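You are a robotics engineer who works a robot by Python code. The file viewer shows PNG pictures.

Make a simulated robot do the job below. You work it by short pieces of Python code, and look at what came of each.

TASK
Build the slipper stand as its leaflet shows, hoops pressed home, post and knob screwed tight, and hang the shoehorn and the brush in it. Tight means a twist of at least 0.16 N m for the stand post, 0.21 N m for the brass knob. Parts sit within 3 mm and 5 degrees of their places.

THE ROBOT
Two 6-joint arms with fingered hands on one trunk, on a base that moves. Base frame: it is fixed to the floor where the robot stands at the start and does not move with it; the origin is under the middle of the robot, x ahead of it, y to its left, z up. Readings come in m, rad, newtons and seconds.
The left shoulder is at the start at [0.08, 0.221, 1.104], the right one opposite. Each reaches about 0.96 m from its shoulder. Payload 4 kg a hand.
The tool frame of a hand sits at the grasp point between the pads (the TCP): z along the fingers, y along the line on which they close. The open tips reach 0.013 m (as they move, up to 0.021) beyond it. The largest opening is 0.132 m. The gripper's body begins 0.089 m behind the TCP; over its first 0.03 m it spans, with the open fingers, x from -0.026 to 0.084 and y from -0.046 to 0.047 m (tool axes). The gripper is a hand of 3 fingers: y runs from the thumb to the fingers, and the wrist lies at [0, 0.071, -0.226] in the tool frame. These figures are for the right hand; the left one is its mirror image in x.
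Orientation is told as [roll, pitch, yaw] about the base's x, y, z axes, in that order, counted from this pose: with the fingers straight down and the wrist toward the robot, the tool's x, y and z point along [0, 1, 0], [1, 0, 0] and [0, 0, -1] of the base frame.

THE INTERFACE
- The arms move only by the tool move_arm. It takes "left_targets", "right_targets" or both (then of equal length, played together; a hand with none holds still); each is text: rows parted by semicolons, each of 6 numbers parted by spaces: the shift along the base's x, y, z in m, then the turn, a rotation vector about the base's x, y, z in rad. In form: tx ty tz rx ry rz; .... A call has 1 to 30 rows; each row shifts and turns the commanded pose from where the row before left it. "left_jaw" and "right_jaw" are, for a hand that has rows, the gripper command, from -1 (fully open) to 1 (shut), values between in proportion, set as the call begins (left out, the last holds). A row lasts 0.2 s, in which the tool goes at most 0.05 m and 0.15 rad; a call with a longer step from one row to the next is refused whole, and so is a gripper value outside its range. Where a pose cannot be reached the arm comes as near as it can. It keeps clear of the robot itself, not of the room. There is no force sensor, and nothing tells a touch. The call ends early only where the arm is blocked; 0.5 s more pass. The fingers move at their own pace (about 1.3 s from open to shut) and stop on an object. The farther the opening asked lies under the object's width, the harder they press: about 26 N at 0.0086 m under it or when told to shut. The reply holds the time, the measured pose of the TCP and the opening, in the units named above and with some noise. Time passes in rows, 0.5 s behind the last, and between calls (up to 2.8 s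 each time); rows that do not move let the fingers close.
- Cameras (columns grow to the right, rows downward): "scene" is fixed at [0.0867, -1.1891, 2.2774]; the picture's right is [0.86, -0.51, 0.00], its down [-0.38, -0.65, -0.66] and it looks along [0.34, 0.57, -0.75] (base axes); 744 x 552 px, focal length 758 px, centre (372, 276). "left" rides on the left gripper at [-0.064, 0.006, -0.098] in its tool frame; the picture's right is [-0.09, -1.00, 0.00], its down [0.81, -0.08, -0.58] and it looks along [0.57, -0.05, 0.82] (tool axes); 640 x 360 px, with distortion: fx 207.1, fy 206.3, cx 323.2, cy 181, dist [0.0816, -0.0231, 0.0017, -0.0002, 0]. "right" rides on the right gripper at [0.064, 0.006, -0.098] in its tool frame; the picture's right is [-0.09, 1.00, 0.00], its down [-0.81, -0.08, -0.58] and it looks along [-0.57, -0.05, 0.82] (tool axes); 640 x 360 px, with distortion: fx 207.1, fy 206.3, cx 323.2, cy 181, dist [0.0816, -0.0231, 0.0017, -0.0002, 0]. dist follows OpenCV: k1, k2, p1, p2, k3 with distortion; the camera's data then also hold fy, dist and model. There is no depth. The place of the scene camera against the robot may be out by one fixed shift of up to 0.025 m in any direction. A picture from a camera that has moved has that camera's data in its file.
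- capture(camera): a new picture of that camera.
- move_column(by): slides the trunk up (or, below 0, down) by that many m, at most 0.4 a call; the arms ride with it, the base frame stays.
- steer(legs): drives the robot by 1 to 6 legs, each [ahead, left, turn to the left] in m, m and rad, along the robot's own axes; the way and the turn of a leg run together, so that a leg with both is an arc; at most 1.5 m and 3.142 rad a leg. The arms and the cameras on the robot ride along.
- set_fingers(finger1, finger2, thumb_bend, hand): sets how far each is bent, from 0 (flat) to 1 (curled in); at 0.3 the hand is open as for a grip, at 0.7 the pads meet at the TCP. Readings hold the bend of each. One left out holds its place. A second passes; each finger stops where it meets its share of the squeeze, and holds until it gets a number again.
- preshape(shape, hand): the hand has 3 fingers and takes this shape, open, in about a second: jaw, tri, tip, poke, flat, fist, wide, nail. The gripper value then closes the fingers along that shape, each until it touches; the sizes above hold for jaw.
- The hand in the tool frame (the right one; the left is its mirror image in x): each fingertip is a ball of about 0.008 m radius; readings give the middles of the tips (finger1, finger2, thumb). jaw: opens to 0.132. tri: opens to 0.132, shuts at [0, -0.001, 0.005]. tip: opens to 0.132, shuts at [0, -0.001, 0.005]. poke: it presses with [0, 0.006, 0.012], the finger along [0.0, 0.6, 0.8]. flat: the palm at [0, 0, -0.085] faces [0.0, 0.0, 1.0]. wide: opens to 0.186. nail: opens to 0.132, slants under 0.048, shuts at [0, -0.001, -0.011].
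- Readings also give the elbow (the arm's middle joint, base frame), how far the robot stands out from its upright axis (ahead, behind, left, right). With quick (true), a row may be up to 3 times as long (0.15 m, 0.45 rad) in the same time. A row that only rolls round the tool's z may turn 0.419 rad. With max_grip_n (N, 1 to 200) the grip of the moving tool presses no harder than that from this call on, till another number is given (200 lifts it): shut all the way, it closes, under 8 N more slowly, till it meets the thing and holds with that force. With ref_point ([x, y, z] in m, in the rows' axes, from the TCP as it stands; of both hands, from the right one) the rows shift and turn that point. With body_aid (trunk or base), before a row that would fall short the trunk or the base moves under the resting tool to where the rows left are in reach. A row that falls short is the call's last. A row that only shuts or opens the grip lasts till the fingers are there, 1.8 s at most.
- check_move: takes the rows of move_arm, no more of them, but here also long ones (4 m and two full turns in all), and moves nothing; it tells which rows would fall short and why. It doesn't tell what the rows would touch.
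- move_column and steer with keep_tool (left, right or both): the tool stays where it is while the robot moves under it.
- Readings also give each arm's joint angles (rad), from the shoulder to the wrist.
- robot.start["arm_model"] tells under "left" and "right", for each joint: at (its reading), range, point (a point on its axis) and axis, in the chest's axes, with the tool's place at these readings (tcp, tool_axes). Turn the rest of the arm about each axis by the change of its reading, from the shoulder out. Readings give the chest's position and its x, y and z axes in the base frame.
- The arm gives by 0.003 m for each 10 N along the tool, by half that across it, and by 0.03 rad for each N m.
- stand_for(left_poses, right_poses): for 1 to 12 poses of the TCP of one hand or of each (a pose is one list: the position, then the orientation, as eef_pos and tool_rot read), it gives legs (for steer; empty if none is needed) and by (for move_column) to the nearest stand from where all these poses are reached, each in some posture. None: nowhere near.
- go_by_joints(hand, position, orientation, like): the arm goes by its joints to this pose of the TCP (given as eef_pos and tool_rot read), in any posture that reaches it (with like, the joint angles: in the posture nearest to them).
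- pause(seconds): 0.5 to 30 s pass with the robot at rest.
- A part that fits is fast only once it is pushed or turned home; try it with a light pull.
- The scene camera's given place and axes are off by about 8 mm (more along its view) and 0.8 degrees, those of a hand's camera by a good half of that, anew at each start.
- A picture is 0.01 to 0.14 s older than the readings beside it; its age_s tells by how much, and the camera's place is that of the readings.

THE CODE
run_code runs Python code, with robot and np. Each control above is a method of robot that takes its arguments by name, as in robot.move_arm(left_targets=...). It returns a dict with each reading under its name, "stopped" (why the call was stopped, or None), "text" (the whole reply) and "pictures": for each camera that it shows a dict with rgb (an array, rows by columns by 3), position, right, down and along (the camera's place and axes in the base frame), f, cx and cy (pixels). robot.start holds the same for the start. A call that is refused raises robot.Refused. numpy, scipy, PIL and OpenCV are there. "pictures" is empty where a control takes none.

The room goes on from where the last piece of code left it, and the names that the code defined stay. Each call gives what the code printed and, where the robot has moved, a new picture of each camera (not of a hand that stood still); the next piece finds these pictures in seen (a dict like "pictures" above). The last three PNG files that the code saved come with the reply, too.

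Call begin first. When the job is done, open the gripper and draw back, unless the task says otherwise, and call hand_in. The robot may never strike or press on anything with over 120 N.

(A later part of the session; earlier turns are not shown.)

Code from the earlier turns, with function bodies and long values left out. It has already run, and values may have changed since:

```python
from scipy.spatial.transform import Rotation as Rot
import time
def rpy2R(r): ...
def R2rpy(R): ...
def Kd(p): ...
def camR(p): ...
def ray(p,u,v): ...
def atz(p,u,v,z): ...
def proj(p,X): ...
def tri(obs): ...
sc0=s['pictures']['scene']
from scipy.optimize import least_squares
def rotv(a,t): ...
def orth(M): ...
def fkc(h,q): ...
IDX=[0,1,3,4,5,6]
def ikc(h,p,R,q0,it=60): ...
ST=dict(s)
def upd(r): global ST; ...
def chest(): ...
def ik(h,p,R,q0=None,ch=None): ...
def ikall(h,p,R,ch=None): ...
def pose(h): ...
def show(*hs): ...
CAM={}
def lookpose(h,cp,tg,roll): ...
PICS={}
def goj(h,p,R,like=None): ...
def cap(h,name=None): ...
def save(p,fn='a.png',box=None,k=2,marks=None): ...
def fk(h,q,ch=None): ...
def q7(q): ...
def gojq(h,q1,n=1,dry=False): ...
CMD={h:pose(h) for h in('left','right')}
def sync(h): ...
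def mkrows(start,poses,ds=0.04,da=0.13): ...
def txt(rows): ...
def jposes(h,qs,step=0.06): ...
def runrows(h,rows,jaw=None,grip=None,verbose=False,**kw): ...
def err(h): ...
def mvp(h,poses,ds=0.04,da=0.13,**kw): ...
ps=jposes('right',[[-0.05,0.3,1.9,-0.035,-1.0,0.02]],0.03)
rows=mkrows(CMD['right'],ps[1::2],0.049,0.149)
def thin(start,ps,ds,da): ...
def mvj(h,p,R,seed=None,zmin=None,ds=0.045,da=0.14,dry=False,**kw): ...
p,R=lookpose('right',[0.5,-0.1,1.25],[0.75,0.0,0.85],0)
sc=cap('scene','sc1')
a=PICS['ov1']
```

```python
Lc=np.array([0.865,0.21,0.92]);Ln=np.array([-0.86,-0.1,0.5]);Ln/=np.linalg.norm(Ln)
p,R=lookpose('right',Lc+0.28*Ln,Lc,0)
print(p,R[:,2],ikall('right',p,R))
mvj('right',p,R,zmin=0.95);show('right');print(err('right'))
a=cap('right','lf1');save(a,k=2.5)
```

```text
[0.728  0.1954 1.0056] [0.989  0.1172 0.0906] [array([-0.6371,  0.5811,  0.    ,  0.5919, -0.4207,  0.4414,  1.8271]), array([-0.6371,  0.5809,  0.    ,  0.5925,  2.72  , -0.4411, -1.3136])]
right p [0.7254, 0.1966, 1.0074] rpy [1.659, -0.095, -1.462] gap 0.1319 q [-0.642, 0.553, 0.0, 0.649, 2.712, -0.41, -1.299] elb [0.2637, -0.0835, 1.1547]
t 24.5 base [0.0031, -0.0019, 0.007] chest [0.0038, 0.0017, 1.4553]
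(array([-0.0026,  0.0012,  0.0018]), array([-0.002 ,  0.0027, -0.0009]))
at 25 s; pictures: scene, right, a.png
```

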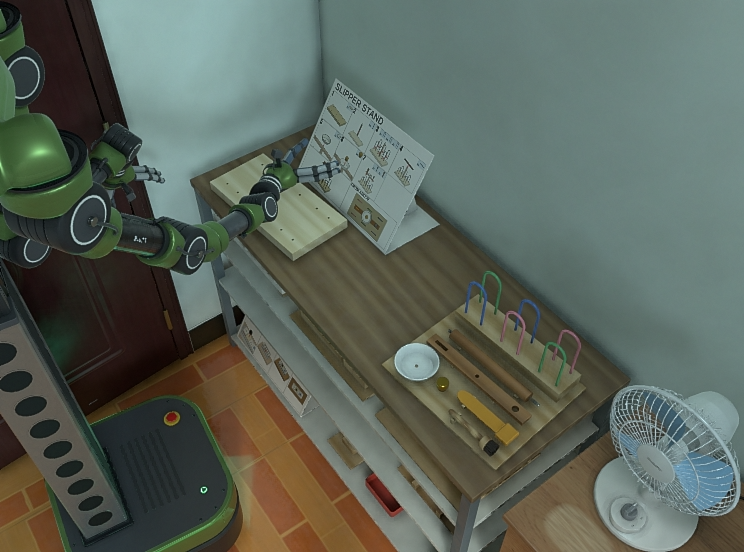

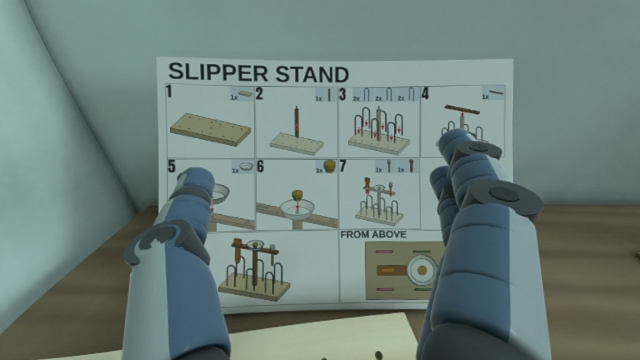

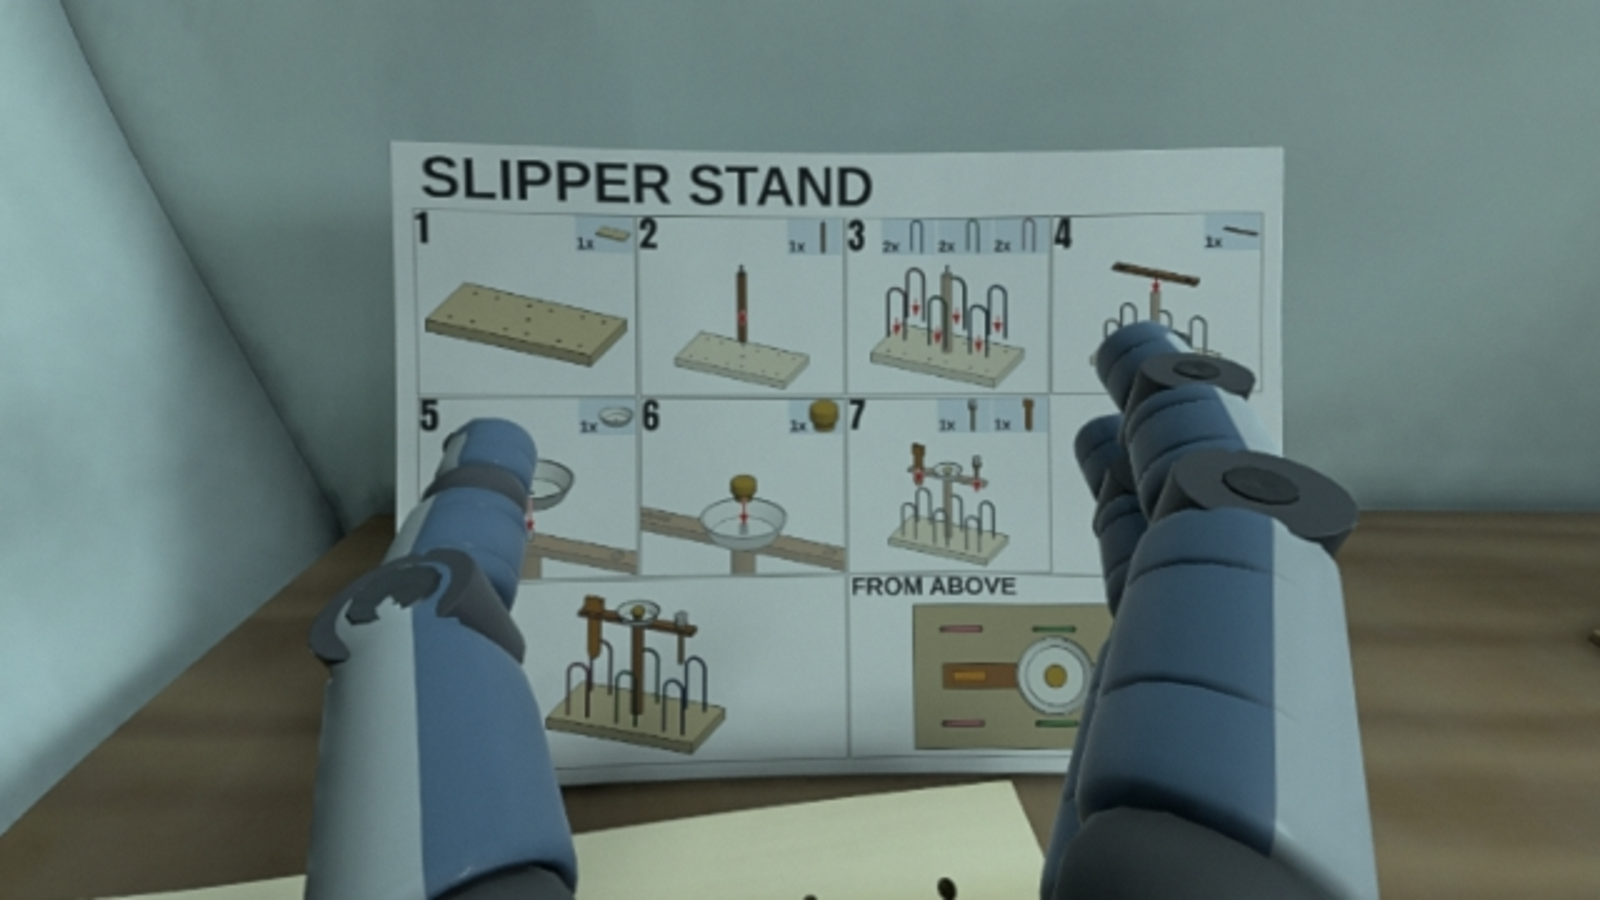

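```python
a=PICS['ov1'];b=PICS['lf1']
for k,(u1,u2) in {'leafTL':((168,19.5),(155.5,56)),'leafTR':((363.5,45.5),(513,58.5)),'boardBR':((283.5,172.5),(404,312)),'hole':((263.2,180.3),(378.5,355))}.items():
    print(k,tri([(a,*u1),(b,*u2)]))
p,R=lookpose('right',np.array([0.65,0.07,1.0]),[0.85,0.09,0.87],0)
print(p,R[:,2],ikall('right',p,R))
```

```text
leafTL (array([0.8796, 0.4017, 1.0634]), [0.0, 0.0])
leafTR (array([ 0.9438, -0.0052,  1.0603]), [0.0011, 0.0011])
boardBR (array([0.758 , 0.1125, 0.8258]), [0.0029, 0.0029])
hole (array([0.7157, 0.145 , 0.8297]), [0.0027, 0.0027])
[0.7512 0.0815 0.9404] [0.994  0.1016 0.0403] [array([-0.4317,  0.5794,  0.    ,  0.3903, -0.6154,  0.6663,  1.97  ]), array([-0.4318,  0.5791,  0.    ,  0.3914,  2.5254, -0.6658, -1.1707])]
at 25 s; pictures: none, as the robot has not moved
```

```python
mvp('right',[(p,R)]);show('right')
a=cap('right','lf2');save(a,box=(140,0,500,300),k=4)
p,R=lookpose('right',np.array([0.64,0.17,1.03]),[0.84,0.22,0.91],0)
mvp('right',[(p,R)]);show('right')
a=cap('right','lf3');save(a,'b.png',box=(140,0,560,360),k=3.5)
```

```text
right p [0.7473, 0.082, 0.9404] rpy [1.616, -0.093, -1.481] gap 0.1319 q [-0.442, 0.538, 0.0, 0.475, 2.524, -0.628, -1.159] elb [0.2825, -0.1259, 1.1517]
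t 26.1 base [0.0031, -0.0019, 0.007] chest [0.0035, 0.0013, 1.4553]
right p [0.7423, 0.1448, 0.9609] rpy [1.637, -0.09, -1.403] gap 0.1319 q [-0.517, 0.682, 0.0, 0.255, 2.585, -0.707, -1.244] elb [0.3093, -0.0893, 1.1851]
t 27.2 base [0.0031, -0.0019, 0.007] chest [0.0023, 0.0013, 1.4539]
at 27 s; pictures: scene, right, a.png, b.png
```

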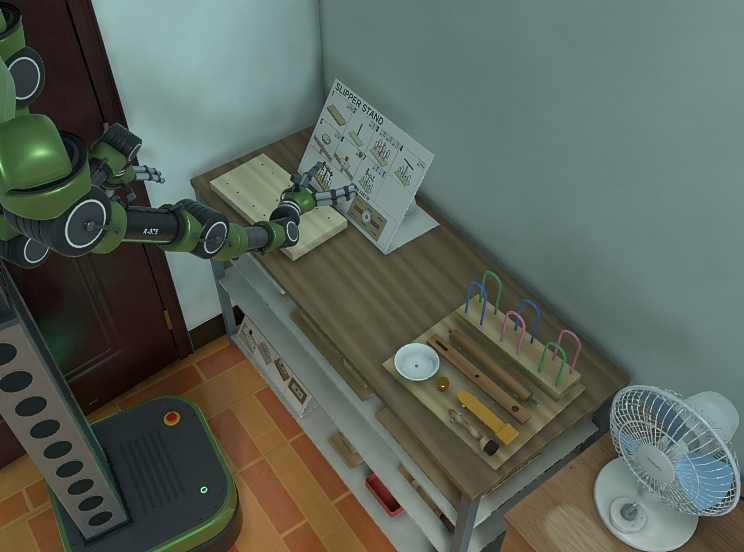

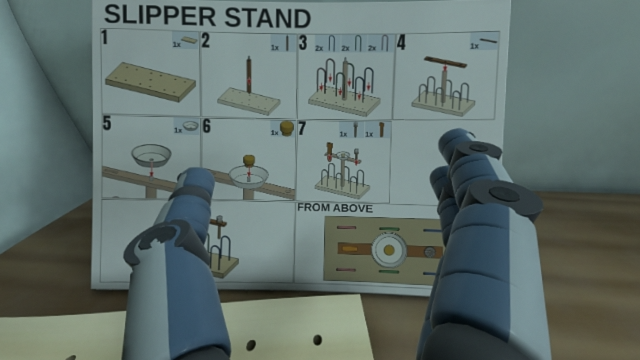

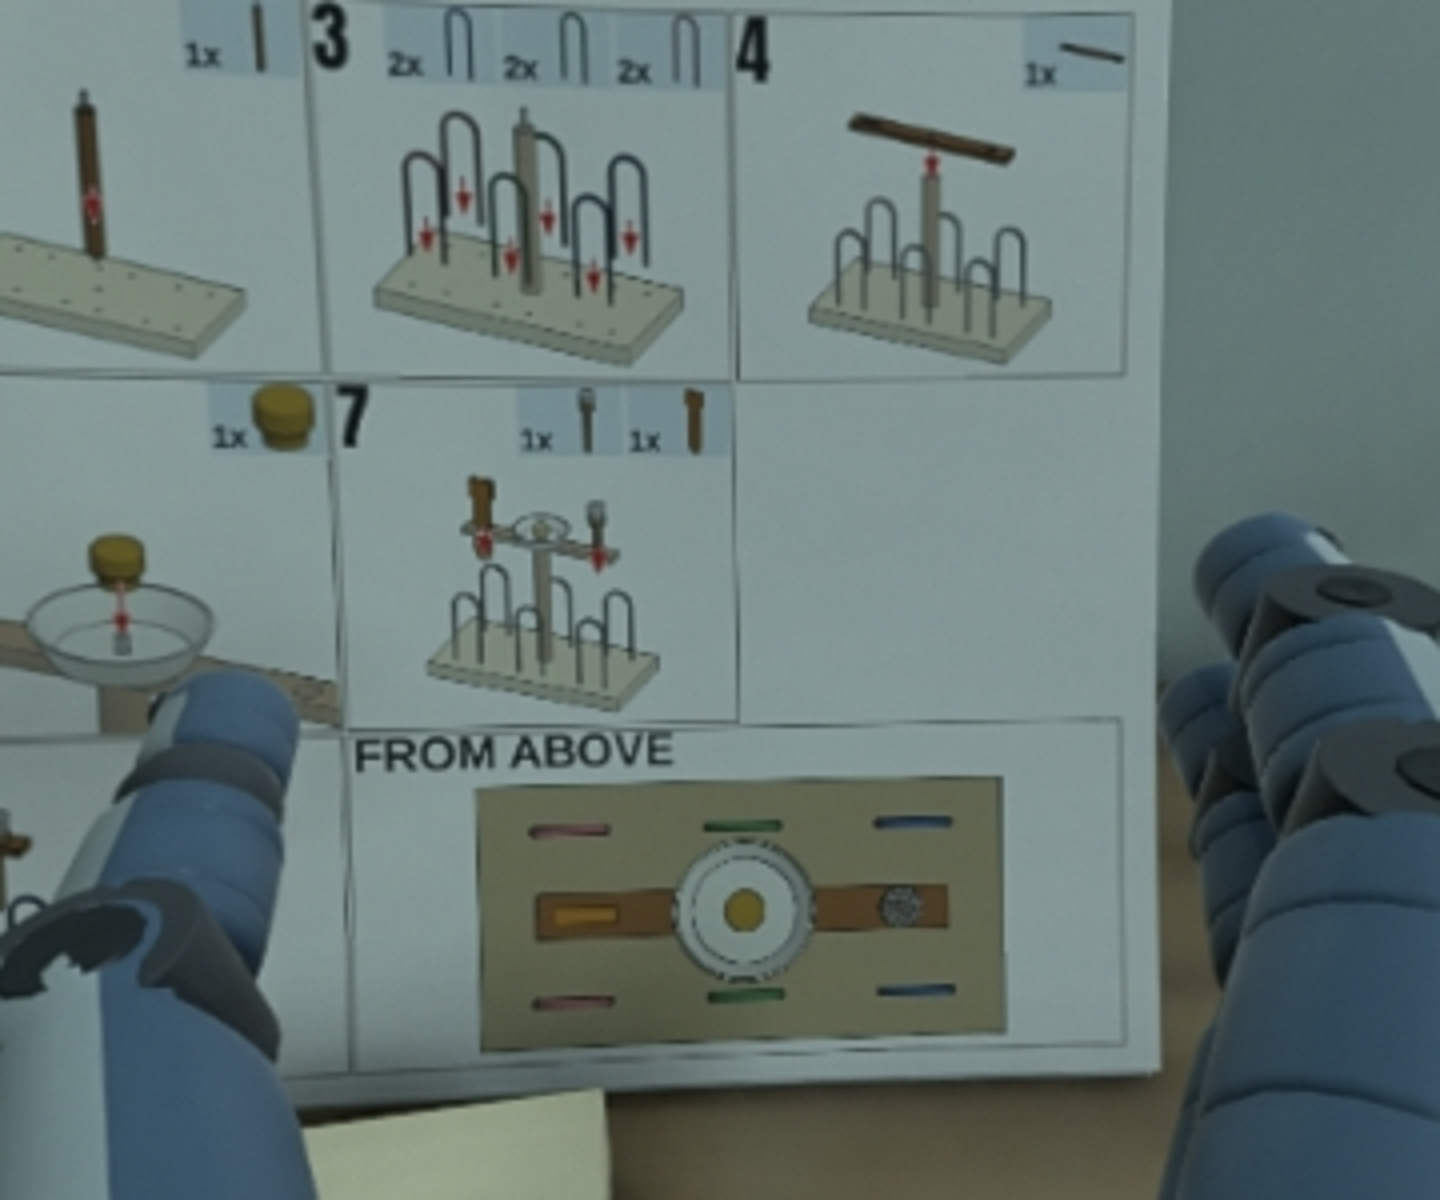

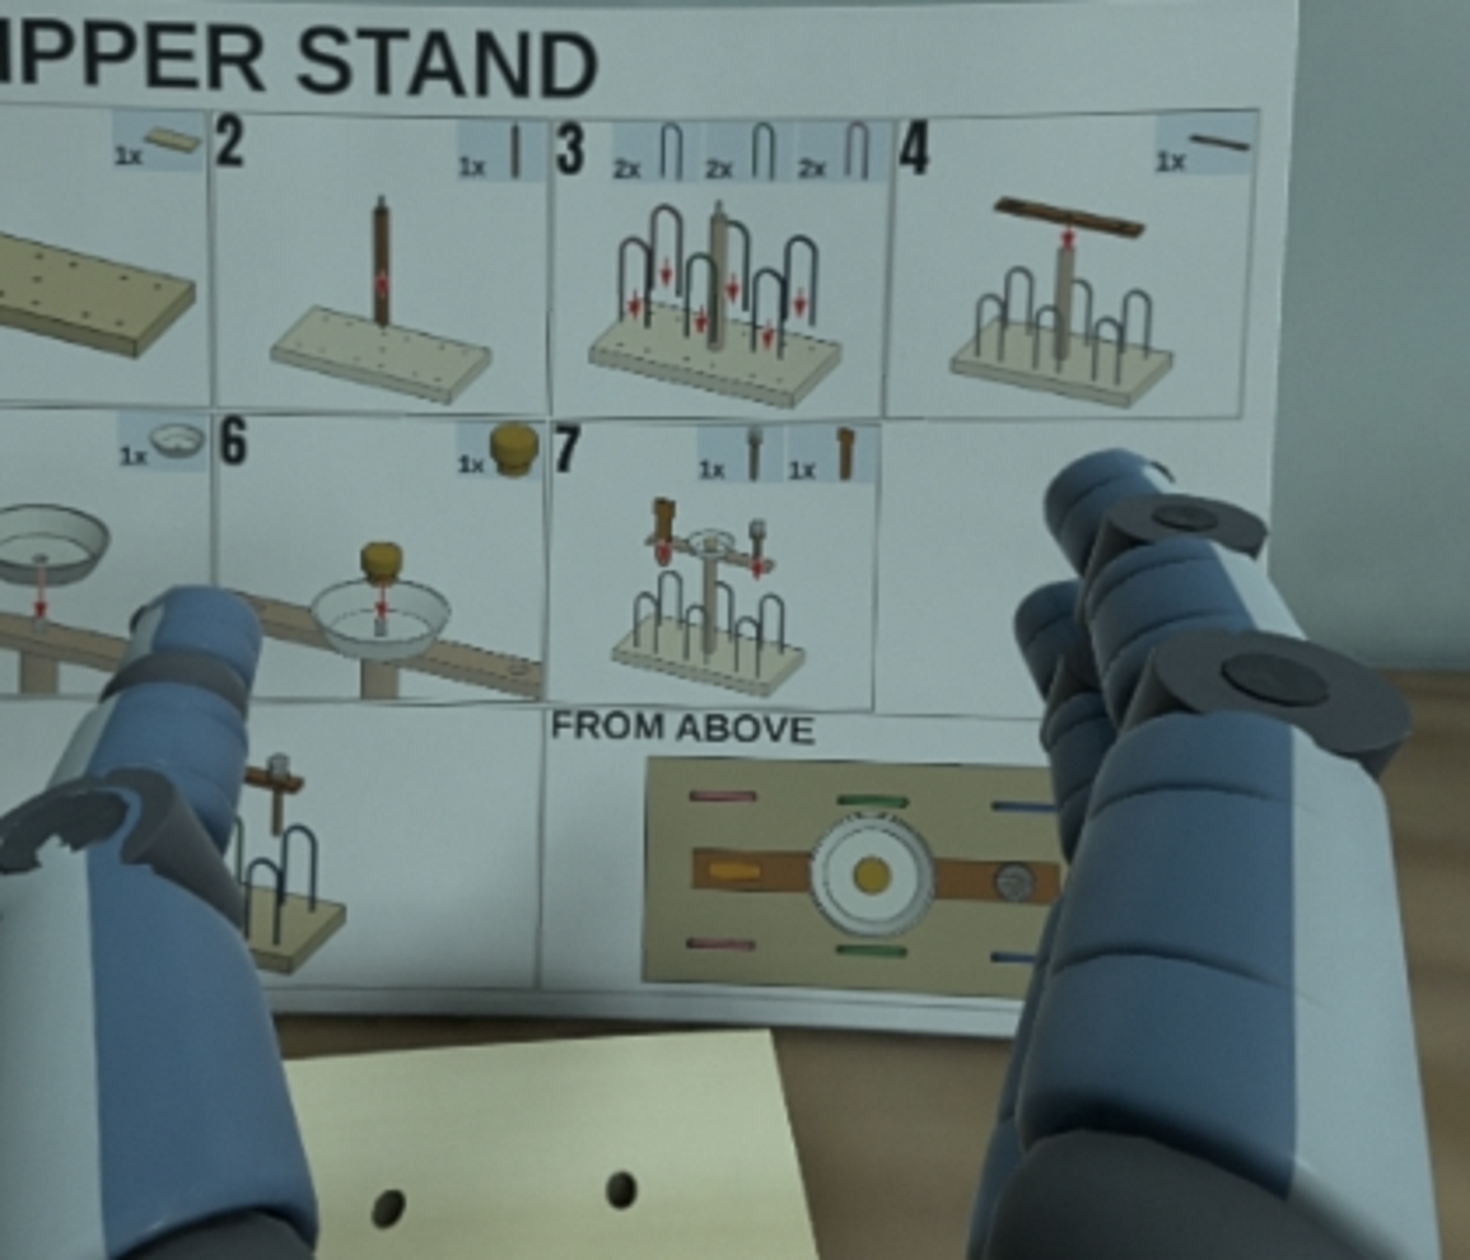

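```python
print(err('right'))
r=upd(robot.move_arm(right_targets='-0.03 0 0.02 0 0 0; -0.03 0 0.02 0 0 0'));print(r['text']);print(r.keys())
print(atz(sc0,191,353,0),atz(sc0,226,337,0),atz(sc0,0,470,0))
```

```text
(array([ 0.0012, -0.0519, -0.0143]), array([-0.001 ,  0.0216, -0.0732]))
time: 29.0
left_eef_pos: [0.2823, 0.4279, 0.8949]
left_tool_rot: [0.374, -0.34, -0.064]
left_finger_gap: 0.132
left_shape: jaw
left_bend: [0.3, 0.3, 0.3]
left_fingertips: [[-0.0125, 0.0738, 0.0054], [0.0121, 0.0744, 0.0046], [-0.0005, -0.0752, 0.0046]]
left_joint angles: [0.579, -0.408, 0.0, 2.154, -0.48, -1.854, -0.564]
left_elbow: [-0.0156, 0.1565, 1.0956]
right_eef_pos: [0.6811, 0.1427, 1.0025]
right_tool_rot: [1.637, -0.09, -1.403]
right_finger_gap: 0.1319
right_shape: jaw
right_bend: [0.3, 0.3, 0.3]
right_fingertips: [[0.0124, 0.074, 0.0052], [-0.0119, 0.0738, 0.0053], [0.0004, -0.0744, 0.004]]
right_joint angles: [-0.576, 0.278, 0.0, 1.082, 2.168, -0.354, -0.742]
right_elbow: [0.1965, -0.147, 1.1021]
right joints allow a turn about the tool's z of: [0.524, 0.0]
trunk travel left (down, up): [-0.707, 0.133]
robot x, y, heading: [0.0031, -0.0019, 0.007]
stands out: [0.709, 0.29, 0.448, 0.319]
chest position: [0.0007, 0.001, 1.4542]
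chest axes: [[1.0, 0.0, -0.0012], [0.0, 1.0, -0.0006], [0.0012, 0.0006, 1.0]]
dict_keys(['stopped', 'text', 'time', 'left_eef_pos', 'left_tool_rot', 'left_finger_gap', 'left_shape', 'left_bend', 'left_fingertips', 'left_joint angles', 'left_elbow', 'right_eef_pos', 'right_tool_rot', 'right_finger_gap', 'right_shape', 'right_bend', 'right_fingertips', 'right_joint angles', 'right_elbow', "right joints allow a turn about the tool's z of", 'trunk travel left (down, up)', 'robot x, y, heading', 'stands out', 'chest position', 'chest axes', 'pictures'])
[0.3416 0.55   0.    ] [0.4814 0.5523 0.    ] [-0.3696  0.4273  0.    ]
at 29 s; pictures: scene, right
```

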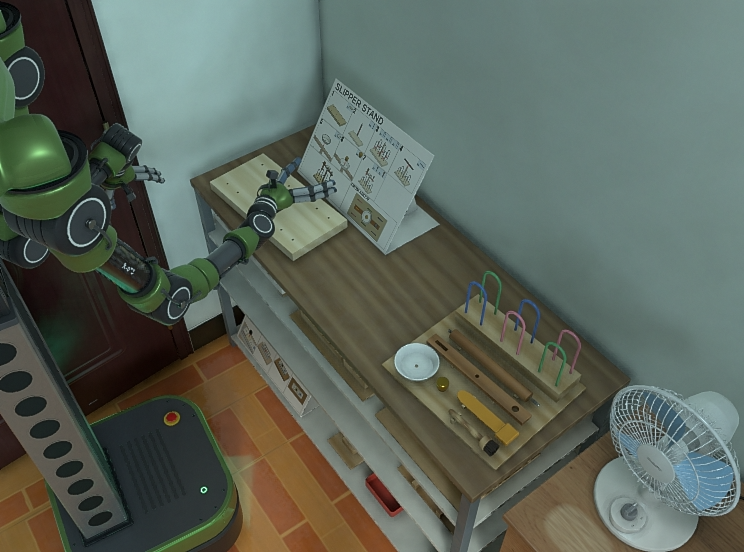

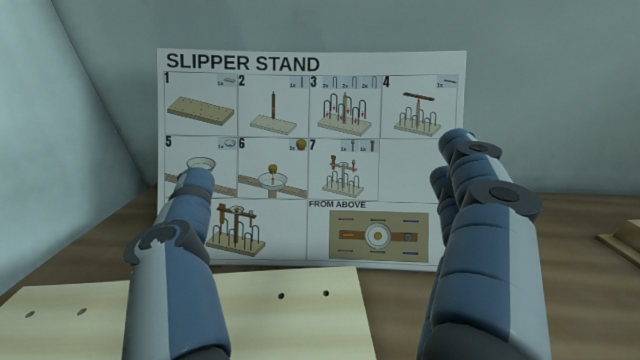

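```python
sync('right')
def runrows(h,rows,jaw=None,grip=None,verbose=False,tol=0.012,**kw):
    r=None
    for i in range(0,len(rows),30):
        ch=rows[i:i+30];a={h+'_targets':txt(ch)}
        if jaw is not None:a[h+'_jaw']=float(jaw)
        if grip is not None:a['max_grip_n']=float(grip)
        r=upd(robot.move_arm(**a,**kw))
        p,R=CMD[h]
        for x in ch: p=p+x[:3];R=Rot.from_rotvec(x[3:]).as_matrix()@R
        CMD[h]=(p,R)
        extra=[l for l in r['text'].split('\n') if l.split(':')[0] not in r]
        if extra:print('EXTRA',extra)
        if verbose:print(r['text'])
        e=err(h)
        if r.get('stopped') or np.linalg.norm(e[0])>tol or np.linalg.norm(e[1])>0.05:
            sync(h);raise Exception('fell short %s %s'%(r.get('stopped'),e))
    return r
A=[];t0=time.time()
for i in range(12):
    r=upd(robot.capture(camera='right'));p=r['pictures']['right']
    A.append(np.r_[r['right_eef_pos'],r['right_tool_rot'],p['position'],p['along'],r['robot x, y, heading'],r['chest position'],r['time'],r['right_finger_gap']])
A=np.array(A);print(A.mean(0));print(A.std(0)*1000);print(time.time()-t0,A[:,-2]);print(A[:5,:9])
```

```text
Traceback (most recent call last):
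  File "code16", line 23, in <module>
    A.append(np.r_[r['right_eef_pos'],r['right_tool_rot'],p['position'],p['along'],r['robot x, y, heading'],r['chest position'],r['time'],r['right_finger_gap']])
                   ~^^^^^^^^^^^^^^^^^
KeyError: 'right_eef_pos'
at 29 s; pictures: none, as the robot has not moved
```

```python
print(r.keys(),r['text'])
A=[];t0=time.time()
for i in range(10):
    r=upd(robot.pause(seconds=0.5));p=robot.capture(camera='right')['pictures']['right']
    A.append(np.r_[r['right_eef_pos'],r['right_tool_rot'],p['position'],p['along'],r['robot x, y, heading'],r['chest position'],r['time'],r['right_finger_gap']])
A=np.array(A);print(A.mean(0));print(A.std(0)*1000);print(time.time()-t0,A[:,-2]);print(A[:,:12])
```

```text
dict_keys(['stopped', 'text', 'taken', 'pictures']) taken
[ 0.6816  0.1428  1.0023  1.637  -0.09   -1.403   0.5813  0.1242  1.0606  0.8413  0.1469 -0.5203  0.0031 -0.0019  0.007   0.0019  0.0016  1.4526 31.84
  0.1319]
[   0.        0.0458    0.0447    0.        0.        0.        0.        0.        0.0447    0.        0.        0.0447    0.        0.        0.
    0.275     0.12      0.54   1452.0331    0.    ]
22.268104076385498 [29.5 30.1 30.6 31.1 31.6 32.1 32.6 33.1 33.6 34.1]
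[[ 0.6816  0.1429  1.0024  1.637  -0.09   -1.403   0.5813  0.1242  1.0607  0.8413  0.1469 -0.5202]
 [ 0.6816  0.1428  1.0022  1.637  -0.09   -1.403   0.5813  0.1242  1.0605  0.8413  0.1469 -0.5204]
 [ 0.6816  0.1428  1.0023  1.637  -0.09   -1.403   0.5813  0.1242  1.0606  0.8413  0.1469 -0.5203]
 [ 0.6816  0.1428  1.0023  1.637  -0.09   -1.403   0.5813  0.1242  1.0606  0.8413  0.1469 -0.5203]
 [ 0.6816  0.1428  1.0023  1.637  -0.09   -1.403   0.5813  0.1242  1.0606  0.8413  0.1469 -0.5203]
 [ 0.6816  0.1428  1.0023  1.637  -0.09   -1.403   0.5813  0.1242  1.0606  0.8413  0.1469 -0.5203]
 [ 0.6816  0.1429  1.0023  1.637  -0.09   -1.403   0.5813  0.1242  1.0606  0.8413  0.1469 -0.5203]
 [ 0.6816  0.1428  1.0023  1.637  -0.09   -1.403   0.5813  0.1242  1.0606  0.8413  0.1469 -0.5203]
 [ 0.6816  0.1428  1.0023  1.637  -0.09   -1.403   0.5813  0.1242  1.0606  0.8413  0.1469 -0.5203]
 [ 0.6816  0.1429  1.0023  1.637  -0.09   -1.403   0.5813  0.1242  1.0606  0.8413  0.1469 -0.5203]]
at 34 s; pictures: scene
```

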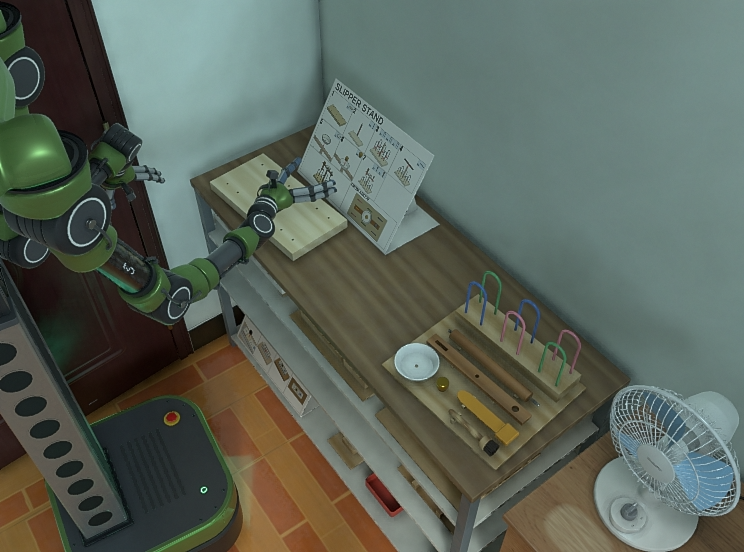

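```python
Rt=rpy2R(r['right_tool_rot']);print(Rt.T@(p['position']-np.array(r['right_eef_pos'])),Rt.T@camR(p))
CAM['right']=(Rt.T@(p['position']-np.array(r['right_eef_pos'])),orth(Rt.T@camR(p)+CAM['right'][1]))
Mx=np.diag([-1.,1,1])
CAM['left']=(Mx@CAM['right'][0],Mx@CAM['right'][1]@Mx);print(CAM)
def cap(h,name=None,n=1):
    ps=[robot.capture(camera=h)['pictures'][h] for i in range(n)]
    p=dict(ps[-1]);p['h']=h
    if n>1:p['rgb']=np.clip(np.mean([x['rgb'] for x in ps],0)+0.5,0,255).astype(np.uint8)
    if h!='scene':
        p['tR']=camR(p)@CAM[h][1].T;p['tp']=p['position']-p['tR']@CAM[h][0]
    if name:PICS[name]=p
    return p
# clearance model
HS=[((0.012,0.074,0.0),0.012),((-0.012,0.074,0.0),0.012),((0,-0.075,0),0.012),((0,0.065,-0.04),0.028),((0,-0.065,-0.04),0.02),((0,0.04,-0.08),0.03),((0,-0.04,-0.08),0.025),((0,0,-0.125),0.05),((0.066,0.006,-0.112),0.032),((0,0.02,-0.17),0.055),((0,0.071,-0.226),0.075)]
def spheres(h,q,ch=None,gap=0.132):
    p,R,P=fk(h,q,ch);out=[]
    for i,(c,r) in enumerate(HS):
        c=np.array(c,float)
        if i<3:c[1]=np.sign(c[1])*(gap/2+0.009)
        elif i<5:c[1]=np.sign(c[1])*(0.035+0.03*gap/0.132)
        if h=='left':c[0]*=-1
        out.append((p+R@c,r,'h%d'%i))
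    for t in(0,0.25,0.5,0.75): out.append((P[3]+(P[5]-P[3])*t,0.085 if t==0 else 0.06,'fa%.2f'%t))
    return out
def boxd(c,B):
    o,R,hs=B;d=np.abs(R.T@(c-o))-hs;return np.linalg.norm(np.maximum(d,0))+min(d.max(),0)
def Rz(a):return rotv([0,0,1],a)
OB={}
OB['table']=(np.array([0.78,-0.09,0.4]),Rz(0.1),np.array([0.27,0.62,0.402]))
OB['wallL']=(np.array([0.5,1.05,1.0]),np.eye(3),np.array([1.5,0.5,1.5]))
OB['wallB']=(np.array([1.55,0,1.0]),Rz(0.1),np.array([0.5,2,1.5]))
OB['leaf']=(np.array([0.845,0.185,0.93]),Rz(0.157)@rotv([0,1,0],0.48),np.array([0.005,0.21,0.15]))
OB['board']=(np.array([0.64,0.27,0.813]),Rz(0.22),np.array([0.09,0.17,0.013]))
def clear(h,q,ch=None,gap=0.132,skip=()):
    best=(9,None,None)
    for c,r,n in spheres(h,q,ch,gap):
        for k,B in OB.items():
            if k in skip:continue
            d=boxd(c,B)-r
            if d<best[0]:best=(round(float(d),3),n,k)
    return best
def pathclear(h,q0,q1,**kw):
    q0=q7(q0);q1=q7(q1);n=max(2,int(np.abs(q1-q0).max()/0.08))
    return min(clear(h,q0+(q1-q0)*t,**kw) for t in np.linspace(0,1,n))
Bc=np.array([0.63,0.27,0.826])
for cp,tg in (([0.55,0.2,1.1],Bc),([0.62,0.15,1.08],Bc),([0.47,0.25,1.05],Bc),([0.6,0.05,1.02],Bc)):
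  print(cp)
  for roll in range(-180,180,45):
    p,R=lookpose('right',cp,tg,roll)
    print('  ',roll,[(np.round(q[IDX],2).tolist(),clear('right',q)) for q in ikall('right',p,R)])
```

```text
[ 0.0645  0.0069 -0.098 ] [[-0.0909 -0.8144 -0.5731]
 [ 0.9959 -0.0752 -0.0511]
 [-0.0015 -0.5754  0.8179]]
{'left': (array([-0.0645,  0.0069, -0.098 ]), array([[-0.0922,  0.8139,  0.5737],
       [-0.9957, -0.0764, -0.0516],
       [ 0.0018, -0.576 ,  0.8175]])), 'right': (array([ 0.0645,  0.0069, -0.098 ]), array([[-0.0922, -0.8139, -0.5737],
       [ 0.9957, -0.0764, -0.0516],
       [-0.0018, -0.576 ,  0.8175]]))}
[0.55, 0.2, 1.1]
   -180 []
   -135 []
   -90 []
   -45 [([-0.5, 0.59, 1.06, 0.83, -1.71, 0.18], (0.136, 'h2', 'board')), ([-0.5, 0.59, 1.06, -2.31, 1.71, -2.96], (0.136, 'h2', 'board'))]
   0 [([-0.59, 0.31, 1.41, -2.22, 1.12, -2.33], (0.149, 'h2', 'board')), ([-0.59, 0.31, 1.41, 0.92, -1.12, 0.82], (0.149, 'h2', 'board'))]
   45 [([-0.81, 0.27, 1.46, 0.19, -0.52, 1.98], (0.13, 'h1', 'board'))]
   90 [([-0.95, 0.49, 1.19, -0.89, -0.83, -2.81], (0.127, 'h1', 'board')), ([-0.95, 0.49, 1.19, 2.25, 0.83, 0.33], (0.127, 'h1', 'board'))]
   135 [([-0.94, 0.9, 0.58, -0.99, -1.28, -2.09], (0.137, 'h1', 'board')), ([-0.94, 0.9, 0.58, 2.15, 1.28, 1.06], (0.137, 'h1', 'board'))]
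[0.62, 0.15, 1.08]
   -180 [([-0.76, 0.91, 0.6, -0.62, -1.14, -2.3], (0.127, 'h2', 'leaf')), ([-0.76, 0.91, 0.61, 2.52, 1.14, 0.84], (0.127, 'h2', 'leaf'))]
   -135 []
   -90 []
   -45 []
   0 []
   45 [([-0.42, 0.45, 1.1, -1.86, 1.26, -2.47], (0.11, 'h1', 'board')), ([-0.42, 0.45, 1.1, 1.28, -1.26, 0.67], (0.11, 'h1', 'board'))]
   90 [([-0.61, 0.33, 1.36, 0.78, -0.63, 1.69], (0.101, 'h1', 'board')), ([-0.61, 0.33, 1.36, -2.37, 0.63, -1.45], (0.101, 'h1', 'board'))]
   135 [([-0.76, 0.5, 1.23, 2.77, 0.76, 0.07], (0.111, 'h1', 'board'))]
[0.47, 0.25, 1.05]
   -180 []
   -135 [([-0.76, 0.81, 0.77, -0.02, -1.86, -0.41], (0.099, 'h2', 'board'))]
   -90 [([-0.7, 0.47, 1.25, 0.42, -1.61, 0.16], (0.093, 'h2', 'table')), ([-0.7, 0.47, 1.25, -2.73, 1.61, -2.99], (0.093, 'h2', 'table'))]
   -45 [([-0.77, 0.24, 1.41, -2.57, 0.95, -2.47], (0.094, 'h2', 'board')), ([-0.77, 0.24, 1.41, 0.57, -0.95, 0.67], (0.094, 'h2', 'board'))]
   0 [([-0.97, 0.24, 1.27, -0.41, -0.27, 2.15], (0.112, 'h2', 'board')), ([-0.97, 0.24, 1.27, 2.73, 0.27, -0.99], (0.112, 'h2', 'board'))]
   45 [([-1.12, 0.51, 0.82, -1.64, -0.81, -2.36], (0.1, 'h1', 'board')), ([-1.12, 0.51, 0.82, 1.5, 0.81, 0.78], (0.1, 'h1', 'board'))]
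   90 []
   135 []
[0.6, 0.05, 1.02]
   -180 [([-0.59, 0.47, 1.27, -0.29, -1.05, -2.36], (0.104, 'h2', 'board')), ([-0.59, 0.47, 1.27, 2.85, 1.05, 0.78], (0.104, 'h2', 'board'))]
   -135 [([-0.49, 0.8, 0.73, -0.09, -1.38, -1.96], (0.063, 'h2', 'board'))]
   -90 []
   -45 []
   0 []
   45 [([-0.28, 0.39, 0.83, 1.77, -1.39, 0.14], (0.063, 'h1', 'board'))]
   90 [([-0.45, 0.15, 1.32, -1.33, 0.6, -2.3], (0.047, 'h1', 'board')), ([-0.45, 0.15, 1.32, 1.82, -0.6, 0.85], (0.047, 'h1', 'board'))]
   135 []
at 34 s; pictures: none, as the robot has not moved
```

```python
def best_ik(h,p,R,branch=-1,ch=None):
    q0=np.array(ST[h+'_joint angles'])
    q,e=ik(h,p,R,q0,ch)
    if e<1e-3 and (branch==0 or q[5]*branch>0): return q
    c=[q for q in ikall(h,p,R,ch) if branch==0 or q[5]*branch>0]
    if not c: raise Exception('no ik')
    return min(c,key=lambda q:np.abs(q-q0).sum())
def goto(h,p,R,minc=0.03,branch=-1,gap=0.132,skip=(),**kw):
    q=best_ik(h,p,R,branch);c=pathclear(h,ST[h+'_joint angles'],q,gap=gap,skip=skip)
    if c[0]<minc: raise Exception('clearance %s'%(c,))
    return mvj(h,p,R,q,**kw)
def rest(t=0.5): return upd(robot.pause(seconds=t))
V=[([0.55,0.2,1.1],0),([0.55,0.2,1.1],-45),([0.47,0.25,1.05],-90),([0.47,0.25,1.05],-45),([0.62,0.15,1.08],45),([0.62,0.15,1.08],90)]
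ims=[]
for i,(cp,roll) in enumerate(V):
    p,R=lookpose('right',cp,Bc,roll);goto('right',p,R);rest();a=cap('right','cal%d'%i);ims.append(a['rgb'])
    print(i,a['tp']-np.array(ST['right_eef_pos']),err('right'),ST['right_joint angles'])
save(np.vstack([np.hstack(ims[i:i+2]) for i in(0,2,4)]),k=1.2)
```

```text
0 [-0.0008  0.0015 -0.0003] (array([-0.0008,  0.001 , -0.    ]), array([-0.0044, -0.0029, -0.0059])) [-0.597, 0.311, 0.0, 1.414, 0.909, -1.108, 0.822]
1 [-0.0031  0.0009  0.0003] (array([ 0.0018,  0.0011, -0.0009]), array([ 0.0045, -0.001 , -0.0013])) [-0.501, 0.593, 0.0, 1.052, 0.831, -1.705, 0.176]
2 [ 0.0003  0.0002 -0.0001] (array([ 0.0011,  0.0006, -0.0004]), array([-0.0027, -0.0013, -0.0015])) [-0.7, 0.473, 0.0, 1.241, 0.41, -1.6, 0.159]
3 [-0.0004  0.0004  0.0003] (array([ 0.0002,  0.001 , -0.0004]), array([-0.0011, -0.0016, -0.0013])) [-0.775, 0.241, 0.0, 1.405, 0.565, -0.942, 0.672]
4 [-0.0004  0.001  -0.0011] (array([-0.0001,  0.0028, -0.    ]), array([-0.0047,  0.0017, -0.0016])) [-0.431, 0.454, 0.0, 1.093, 1.272, -1.248, 0.672]
5 [-0.0002  0.0016  0.001 ] (array([ 0.0015,  0.0006, -0.0012]), array([-0.0027,  0.004 , -0.0001])) [-0.611, 0.337, 0.0, 1.353, 0.773, -0.634, 1.689]
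at 48 s; pictures: scene, right, a.png
```

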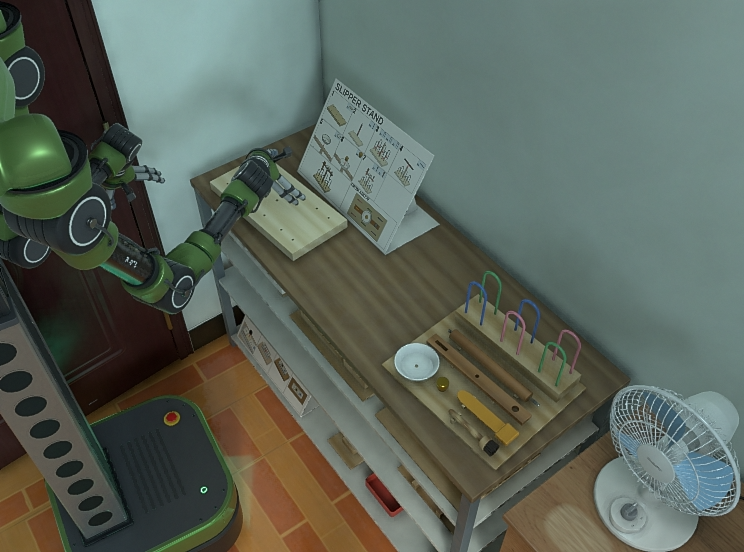

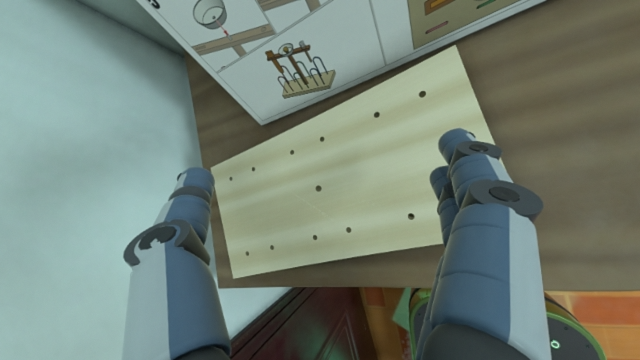

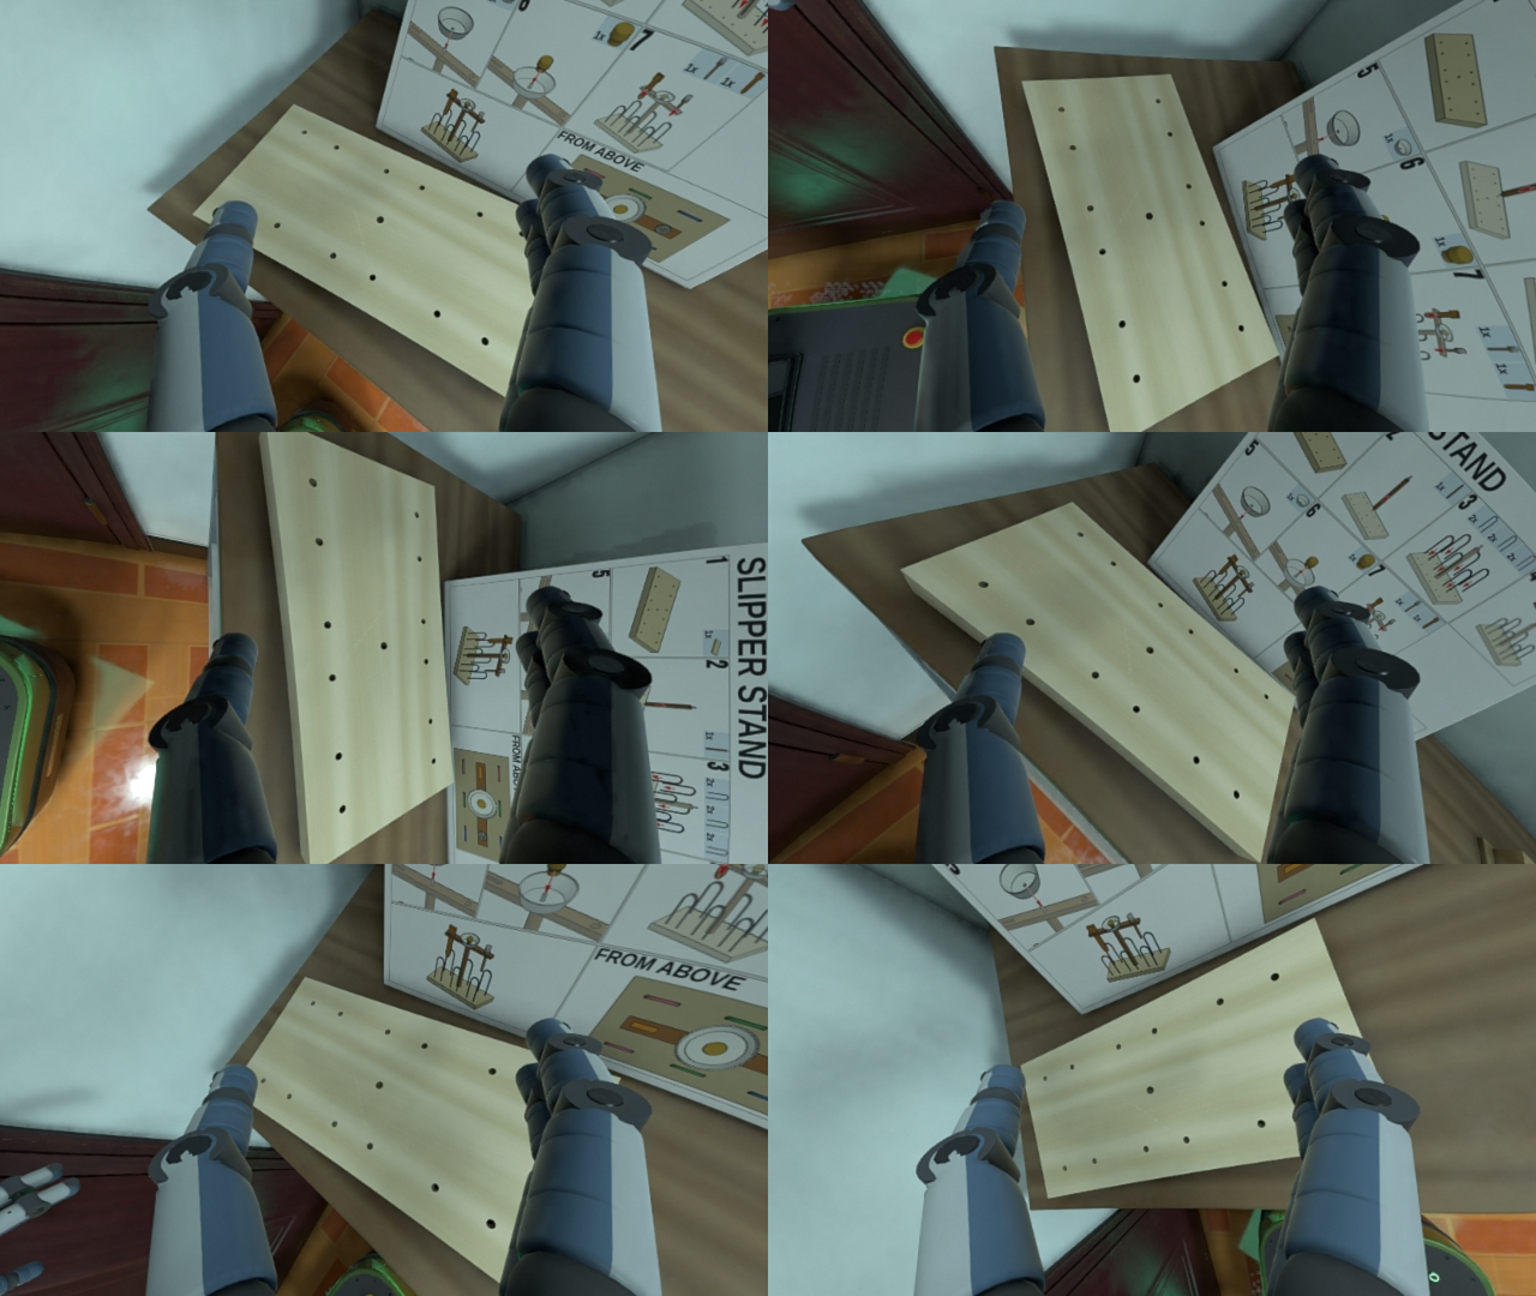

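```python
from scipy import ndimage as ndi
def gray(p): return np.asarray(p['rgb'],float)@[0.35,0.5,0.15]
def blobs(p,size=17,thr=0.25):
    g=gray(p);bg=ndi.median_filter(g,size=size);d=1-g/np.maximum(bg,1)
    lab,n=ndi.label(d>thr);out=[]
    rgb=np.asarray(p['rgb'],float)
    for i,sl in enumerate(ndi.find_objects(lab)):
        m=lab==i+1;A=m.sum()
        if A<4 or A>size*size*0.45:continue
        m2=ndi.binary_dilation(m,iterations=2);ring=ndi.binary_dilation(m2,iterations=2)&~m2
        c=rgb[ring].mean(0)
        if g[ring].std()>9 or c[1]<90 or c[2]>c[1]*0.9:continue
        b=g[ring].mean();dd=np.clip(1-g/b,0,1)*m2
        lv=np.percentile(dd[m],50);w=np.clip((dd-0.05)/(0.7*lv),0,1)*m2
        ys,xs=np.nonzero(m2);ww=w[ys,xs]
        out.append((np.sum(xs*ww)/ww.sum(),np.sum(ys*ww)/ww.sum(),ww.sum()))
    return np.array(out)
for i in range(6):
    a=PICS['cal%d'%i];a['bl']=blobs(a);print(i,len(a['bl']))
a=PICS['cal1'];print(np.array([atz(a,u,v,0.826) for u,v,_ in a['bl']]))
a=PICS['cal2'];print(np.array([atz(a,u,v,0.826) for u,v,_ in a['bl']]))
```

```text
0 13
1 16
2 16
3 13
4 16
5 15
[[1.3878 0.6559 0.826 ]
 [1.303  0.5539 0.826 ]
 [0.6477 0.435  0.826 ]
 [1.3217 0.4957 0.826 ]
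 [0.5264 0.4086 0.826 ]
 [0.6588 0.3861 0.826 ]
 [0.5374 0.3596 0.826 ]
 [0.6753 0.3129 0.826 ]
 [0.5539 0.286  0.826 ]
 [0.6201 0.275  0.826 ]
 [0.6863 0.264  0.826 ]
 [0.5649 0.237  0.826 ]
 [0.7027 0.1904 0.826 ]
 [0.5814 0.1631 0.826 ]
 [0.7137 0.1415 0.826 ]
 [0.5925 0.114  0.826 ]]
[[0.5311 0.4076 0.826 ]
 [0.6521 0.4337 0.826 ]
 [0.5419 0.3585 0.826 ]
 [0.6632 0.3849 0.826 ]
 [0.6792 0.3115 0.826 ]
 [0.5583 0.2848 0.826 ]
 [0.6244 0.2738 0.826 ]
 [0.69   0.2628 0.826 ]
 [0.5692 0.2357 0.826 ]
 [0.706  0.1893 0.826 ]
 [0.5856 0.1619 0.826 ]
 [0.7172 0.1404 0.826 ]
 [0.7766 0.1264 0.826 ]
 [0.8654 0.1046 0.826 ]
 [0.5964 0.1127 0.826 ]
 [0.7895 0.0384 0.826 ]]
at 48 s; pictures: none, as the robot has not moved
```

```python
def holes_local(g=(0.05,0.1255,0.062)):
    w,pt,rw=g;L=[[0,0,0]]
    for sx in(-1,1):
        for k in(1,0,-1):
            for sy in(1,-1): L.append([sx*rw,k*pt+sy*w/2,0])
    return np.array(L)
def holes_w(b,g): return holes_local(g)@Rz(b[3]).T+b[:3]
DM={'right':np.zeros(6),'left':np.zeros(6),'scene':np.zeros(6)}
def fix(p,d=None,dv=None):
    d=DM[p['h']] if d is None else d
    Rc=camR(p);R=Rc@Rot.from_rotvec(d[3:]).as_matrix();pos=p['position']+Rc@d[:3]
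    if dv is not None: pos=pos+dv[:3];R=Rot.from_rotvec(dv[3:]).as_matrix()@R
    q=dict(p);q.update(position=pos,right=R[:,0],down=R[:,1],along=R[:,2]);return q
def match(p,H,tol=7):
    if 'bl' not in p:p['bl']=blobs(p)
    uv=proj(fix(p),H);out=[]
    if len(p['bl'])==0:return out
    for j,x in enumerate(uv):
        d=np.linalg.norm(p['bl'][:,:2]-x,axis=1);k=d.argmin()
        if d[k]<tol:out.append((j,p['bl'][k,:2]))
    return out
BP=np.array([0.622,0.2745,0.826,0.22]);G=np.array([0.05,0.1255,0.062])
views=[PICS['cal%d'%i] for i in range(6)]
M=[match(p,holes_w(BP,G)) for p in views];print([len(m) for m in M])
def res(x,pv=False):
    H=holes_w(x[6:10],x[10:13]);o=[]
    for i,(p,m) in enumerate(zip(views,M)):
        dv=x[13+6*i:19+6*i] if pv else None
        o.append(((proj(fix(p,x[:6],dv),H[[j for j,_ in m]])-np.array([u for _,u in m]))/0.2).ravel())
        if pv:o.append(dv/np.r_[[0.001]*3,[0.002]*3])
    o.append(x[:6]/np.r_[[0.005]*3,[0.008]*3])
    return np.concatenate(o)
x0=np.r_[np.zeros(6),BP,G]
f=least_squares(res,x0,x_scale=0.001,diff_step=None);print(f.x,0.2*np.sqrt(np.mean(f.fun**2)));print(np.sqrt(np.diag(np.linalg.inv(f.jac.T@f.jac)))*1000)
f2=least_squares(res,np.r_[f.x,np.zeros(36)],x_scale=0.001,args=(True,));print(f2.x[:13],0.2*np.sqrt(np.mean(f2.fun**2)));print(f2.x[13:].reshape(-1,6)*1000)
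```

```text
[11, 13, 13, 13, 11, 12]
[-0.0006 -0.0001 -0.0133  0.003   0.0106  0.003   0.6214  0.2743  0.8326  0.2168  0.0514  0.1285  0.0638] 0.36275079755401296
[0.2894 0.244  2.4281 0.7513 0.9269 1.6584 0.1041 0.1099 0.1344 1.714  0.4366 1.0774 0.5344]
[ 0.0003  0.0006 -0.0003  0.0057  0.0081 -0.0029  0.6218  0.274   0.8327  0.2231  0.049   0.1227  0.0609] 0.06639494803774684
[[ 0.1769 -0.7299  0.54    0.0015 -0.6203  0.1167]
 [ 0.7481  0.1801 -0.7492 -0.4385 -0.3166  0.788 ]
 [-0.8825 -0.0077 -0.0773 -1.1195 -0.5079 -0.2685]
 [ 0.4868  0.3041 -0.1805  2.2134 -0.3871 -1.2721]
 [-0.1672  0.0095  0.3608 -0.0608 -0.6304  0.4063]
 [-0.3622  0.2439  0.1064  0.3726  0.1303  0.2723]]
at 48 s; pictures: none, as the robot has not moved
```

```python
_cap=cap
def cap(h,name=None,n=1):
    p=_cap(h,name,n)
    if h!='scene':
        p['ep'],p['eR']=pose(h);p['cp'],p['cR']=CMD[h];p['q']=np.array(ST[h+'_joint angles'])
    return p
V=[([0.60,0.12,1.0],[0.63,0.2,0.83],60),([0.55,0.28,0.99],[0.62,0.33,0.83],0),([0.53,0.15,0.99],[0.63,0.18,0.83],0),([0.46,0.1,1.2],Bc,0),([0.62,0.05,1.15],Bc,100),([0.63,0.1,1.03],[0.63,0.25,0.83],135),([0.6,0.08,1.02],[0.62,0.2,0.83],175),([0.66,0.12,1.0],[0.63,0.2,0.83],150)]
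ims=[]
for i,(cp,tg,roll) in enumerate(V):
    p,R=lookpose('right',cp,tg,roll)
    try: goto('right',p,R,minc=0.025)
    except Exception as e: print(i,e);continue
    rest();a=cap('right','cal%d'%(i+6));ims.append(a['rgb'])
    print(i,a['tp']-a['ep'],Rot.from_matrix(a['tR']@a['eR'].T).as_rotvec(),ST['right_joint angles'])
while len(ims)%2:ims.append(ims[-1]*0)
save(np.vstack([np.hstack(ims[i:i+2]) for i in range(0,len(ims),2)]),k=0.8)
```

```text
0 [-0.0006  0.0018 -0.0006] [ 0.0011 -0.001   0.0005] [-0.524, 0.271, 0.0, 1.14, 1.356, -0.66, 0.784]
1 [-0.0008  0.0006 -0.001 ] [0.0009 0.0011 0.0012] [-0.744, 0.574, 0.0, 0.609, 1.41, -0.597, 0.15]
2 [0.0007 0.0026 0.0001] [ 0.0027 -0.0028  0.001 ] [-0.672, 0.169, 0.0, 1.192, 1.15, -0.375, 0.503]
3 [-0.0019 -0.0004 -0.0016] [0.0011 0.0011 0.004 ] [-0.483, 0.021, 0.0, 1.995, 1.011, -1.292, 0.81]
4 [-0.0004  0.003  -0.0005] [ 0.     -0.0014 -0.0002] [-0.459, 0.216, 0.0, 1.719, 0.759, -0.792, 1.937]
5 [0.0003 0.0019 0.0007] [0.0004 0.0023 0.0008] [-0.641, 0.377, 0.0, 1.272, -0.007, -0.518, 2.978]
6 [ 0.0016 -0.     -0.0009] [ 0.0001 -0.002  -0.0024] [-0.688, 0.59, 0.0, 1.03, -0.539, -1.094, -2.353]
7 [0.     0.0008 0.0012] [-0.0002 -0.      0.0029] [-0.623, 0.531, 0.0, 0.991, 0.133, -0.599, 2.702]
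at 81 s; pictures: scene, right, a.png
```

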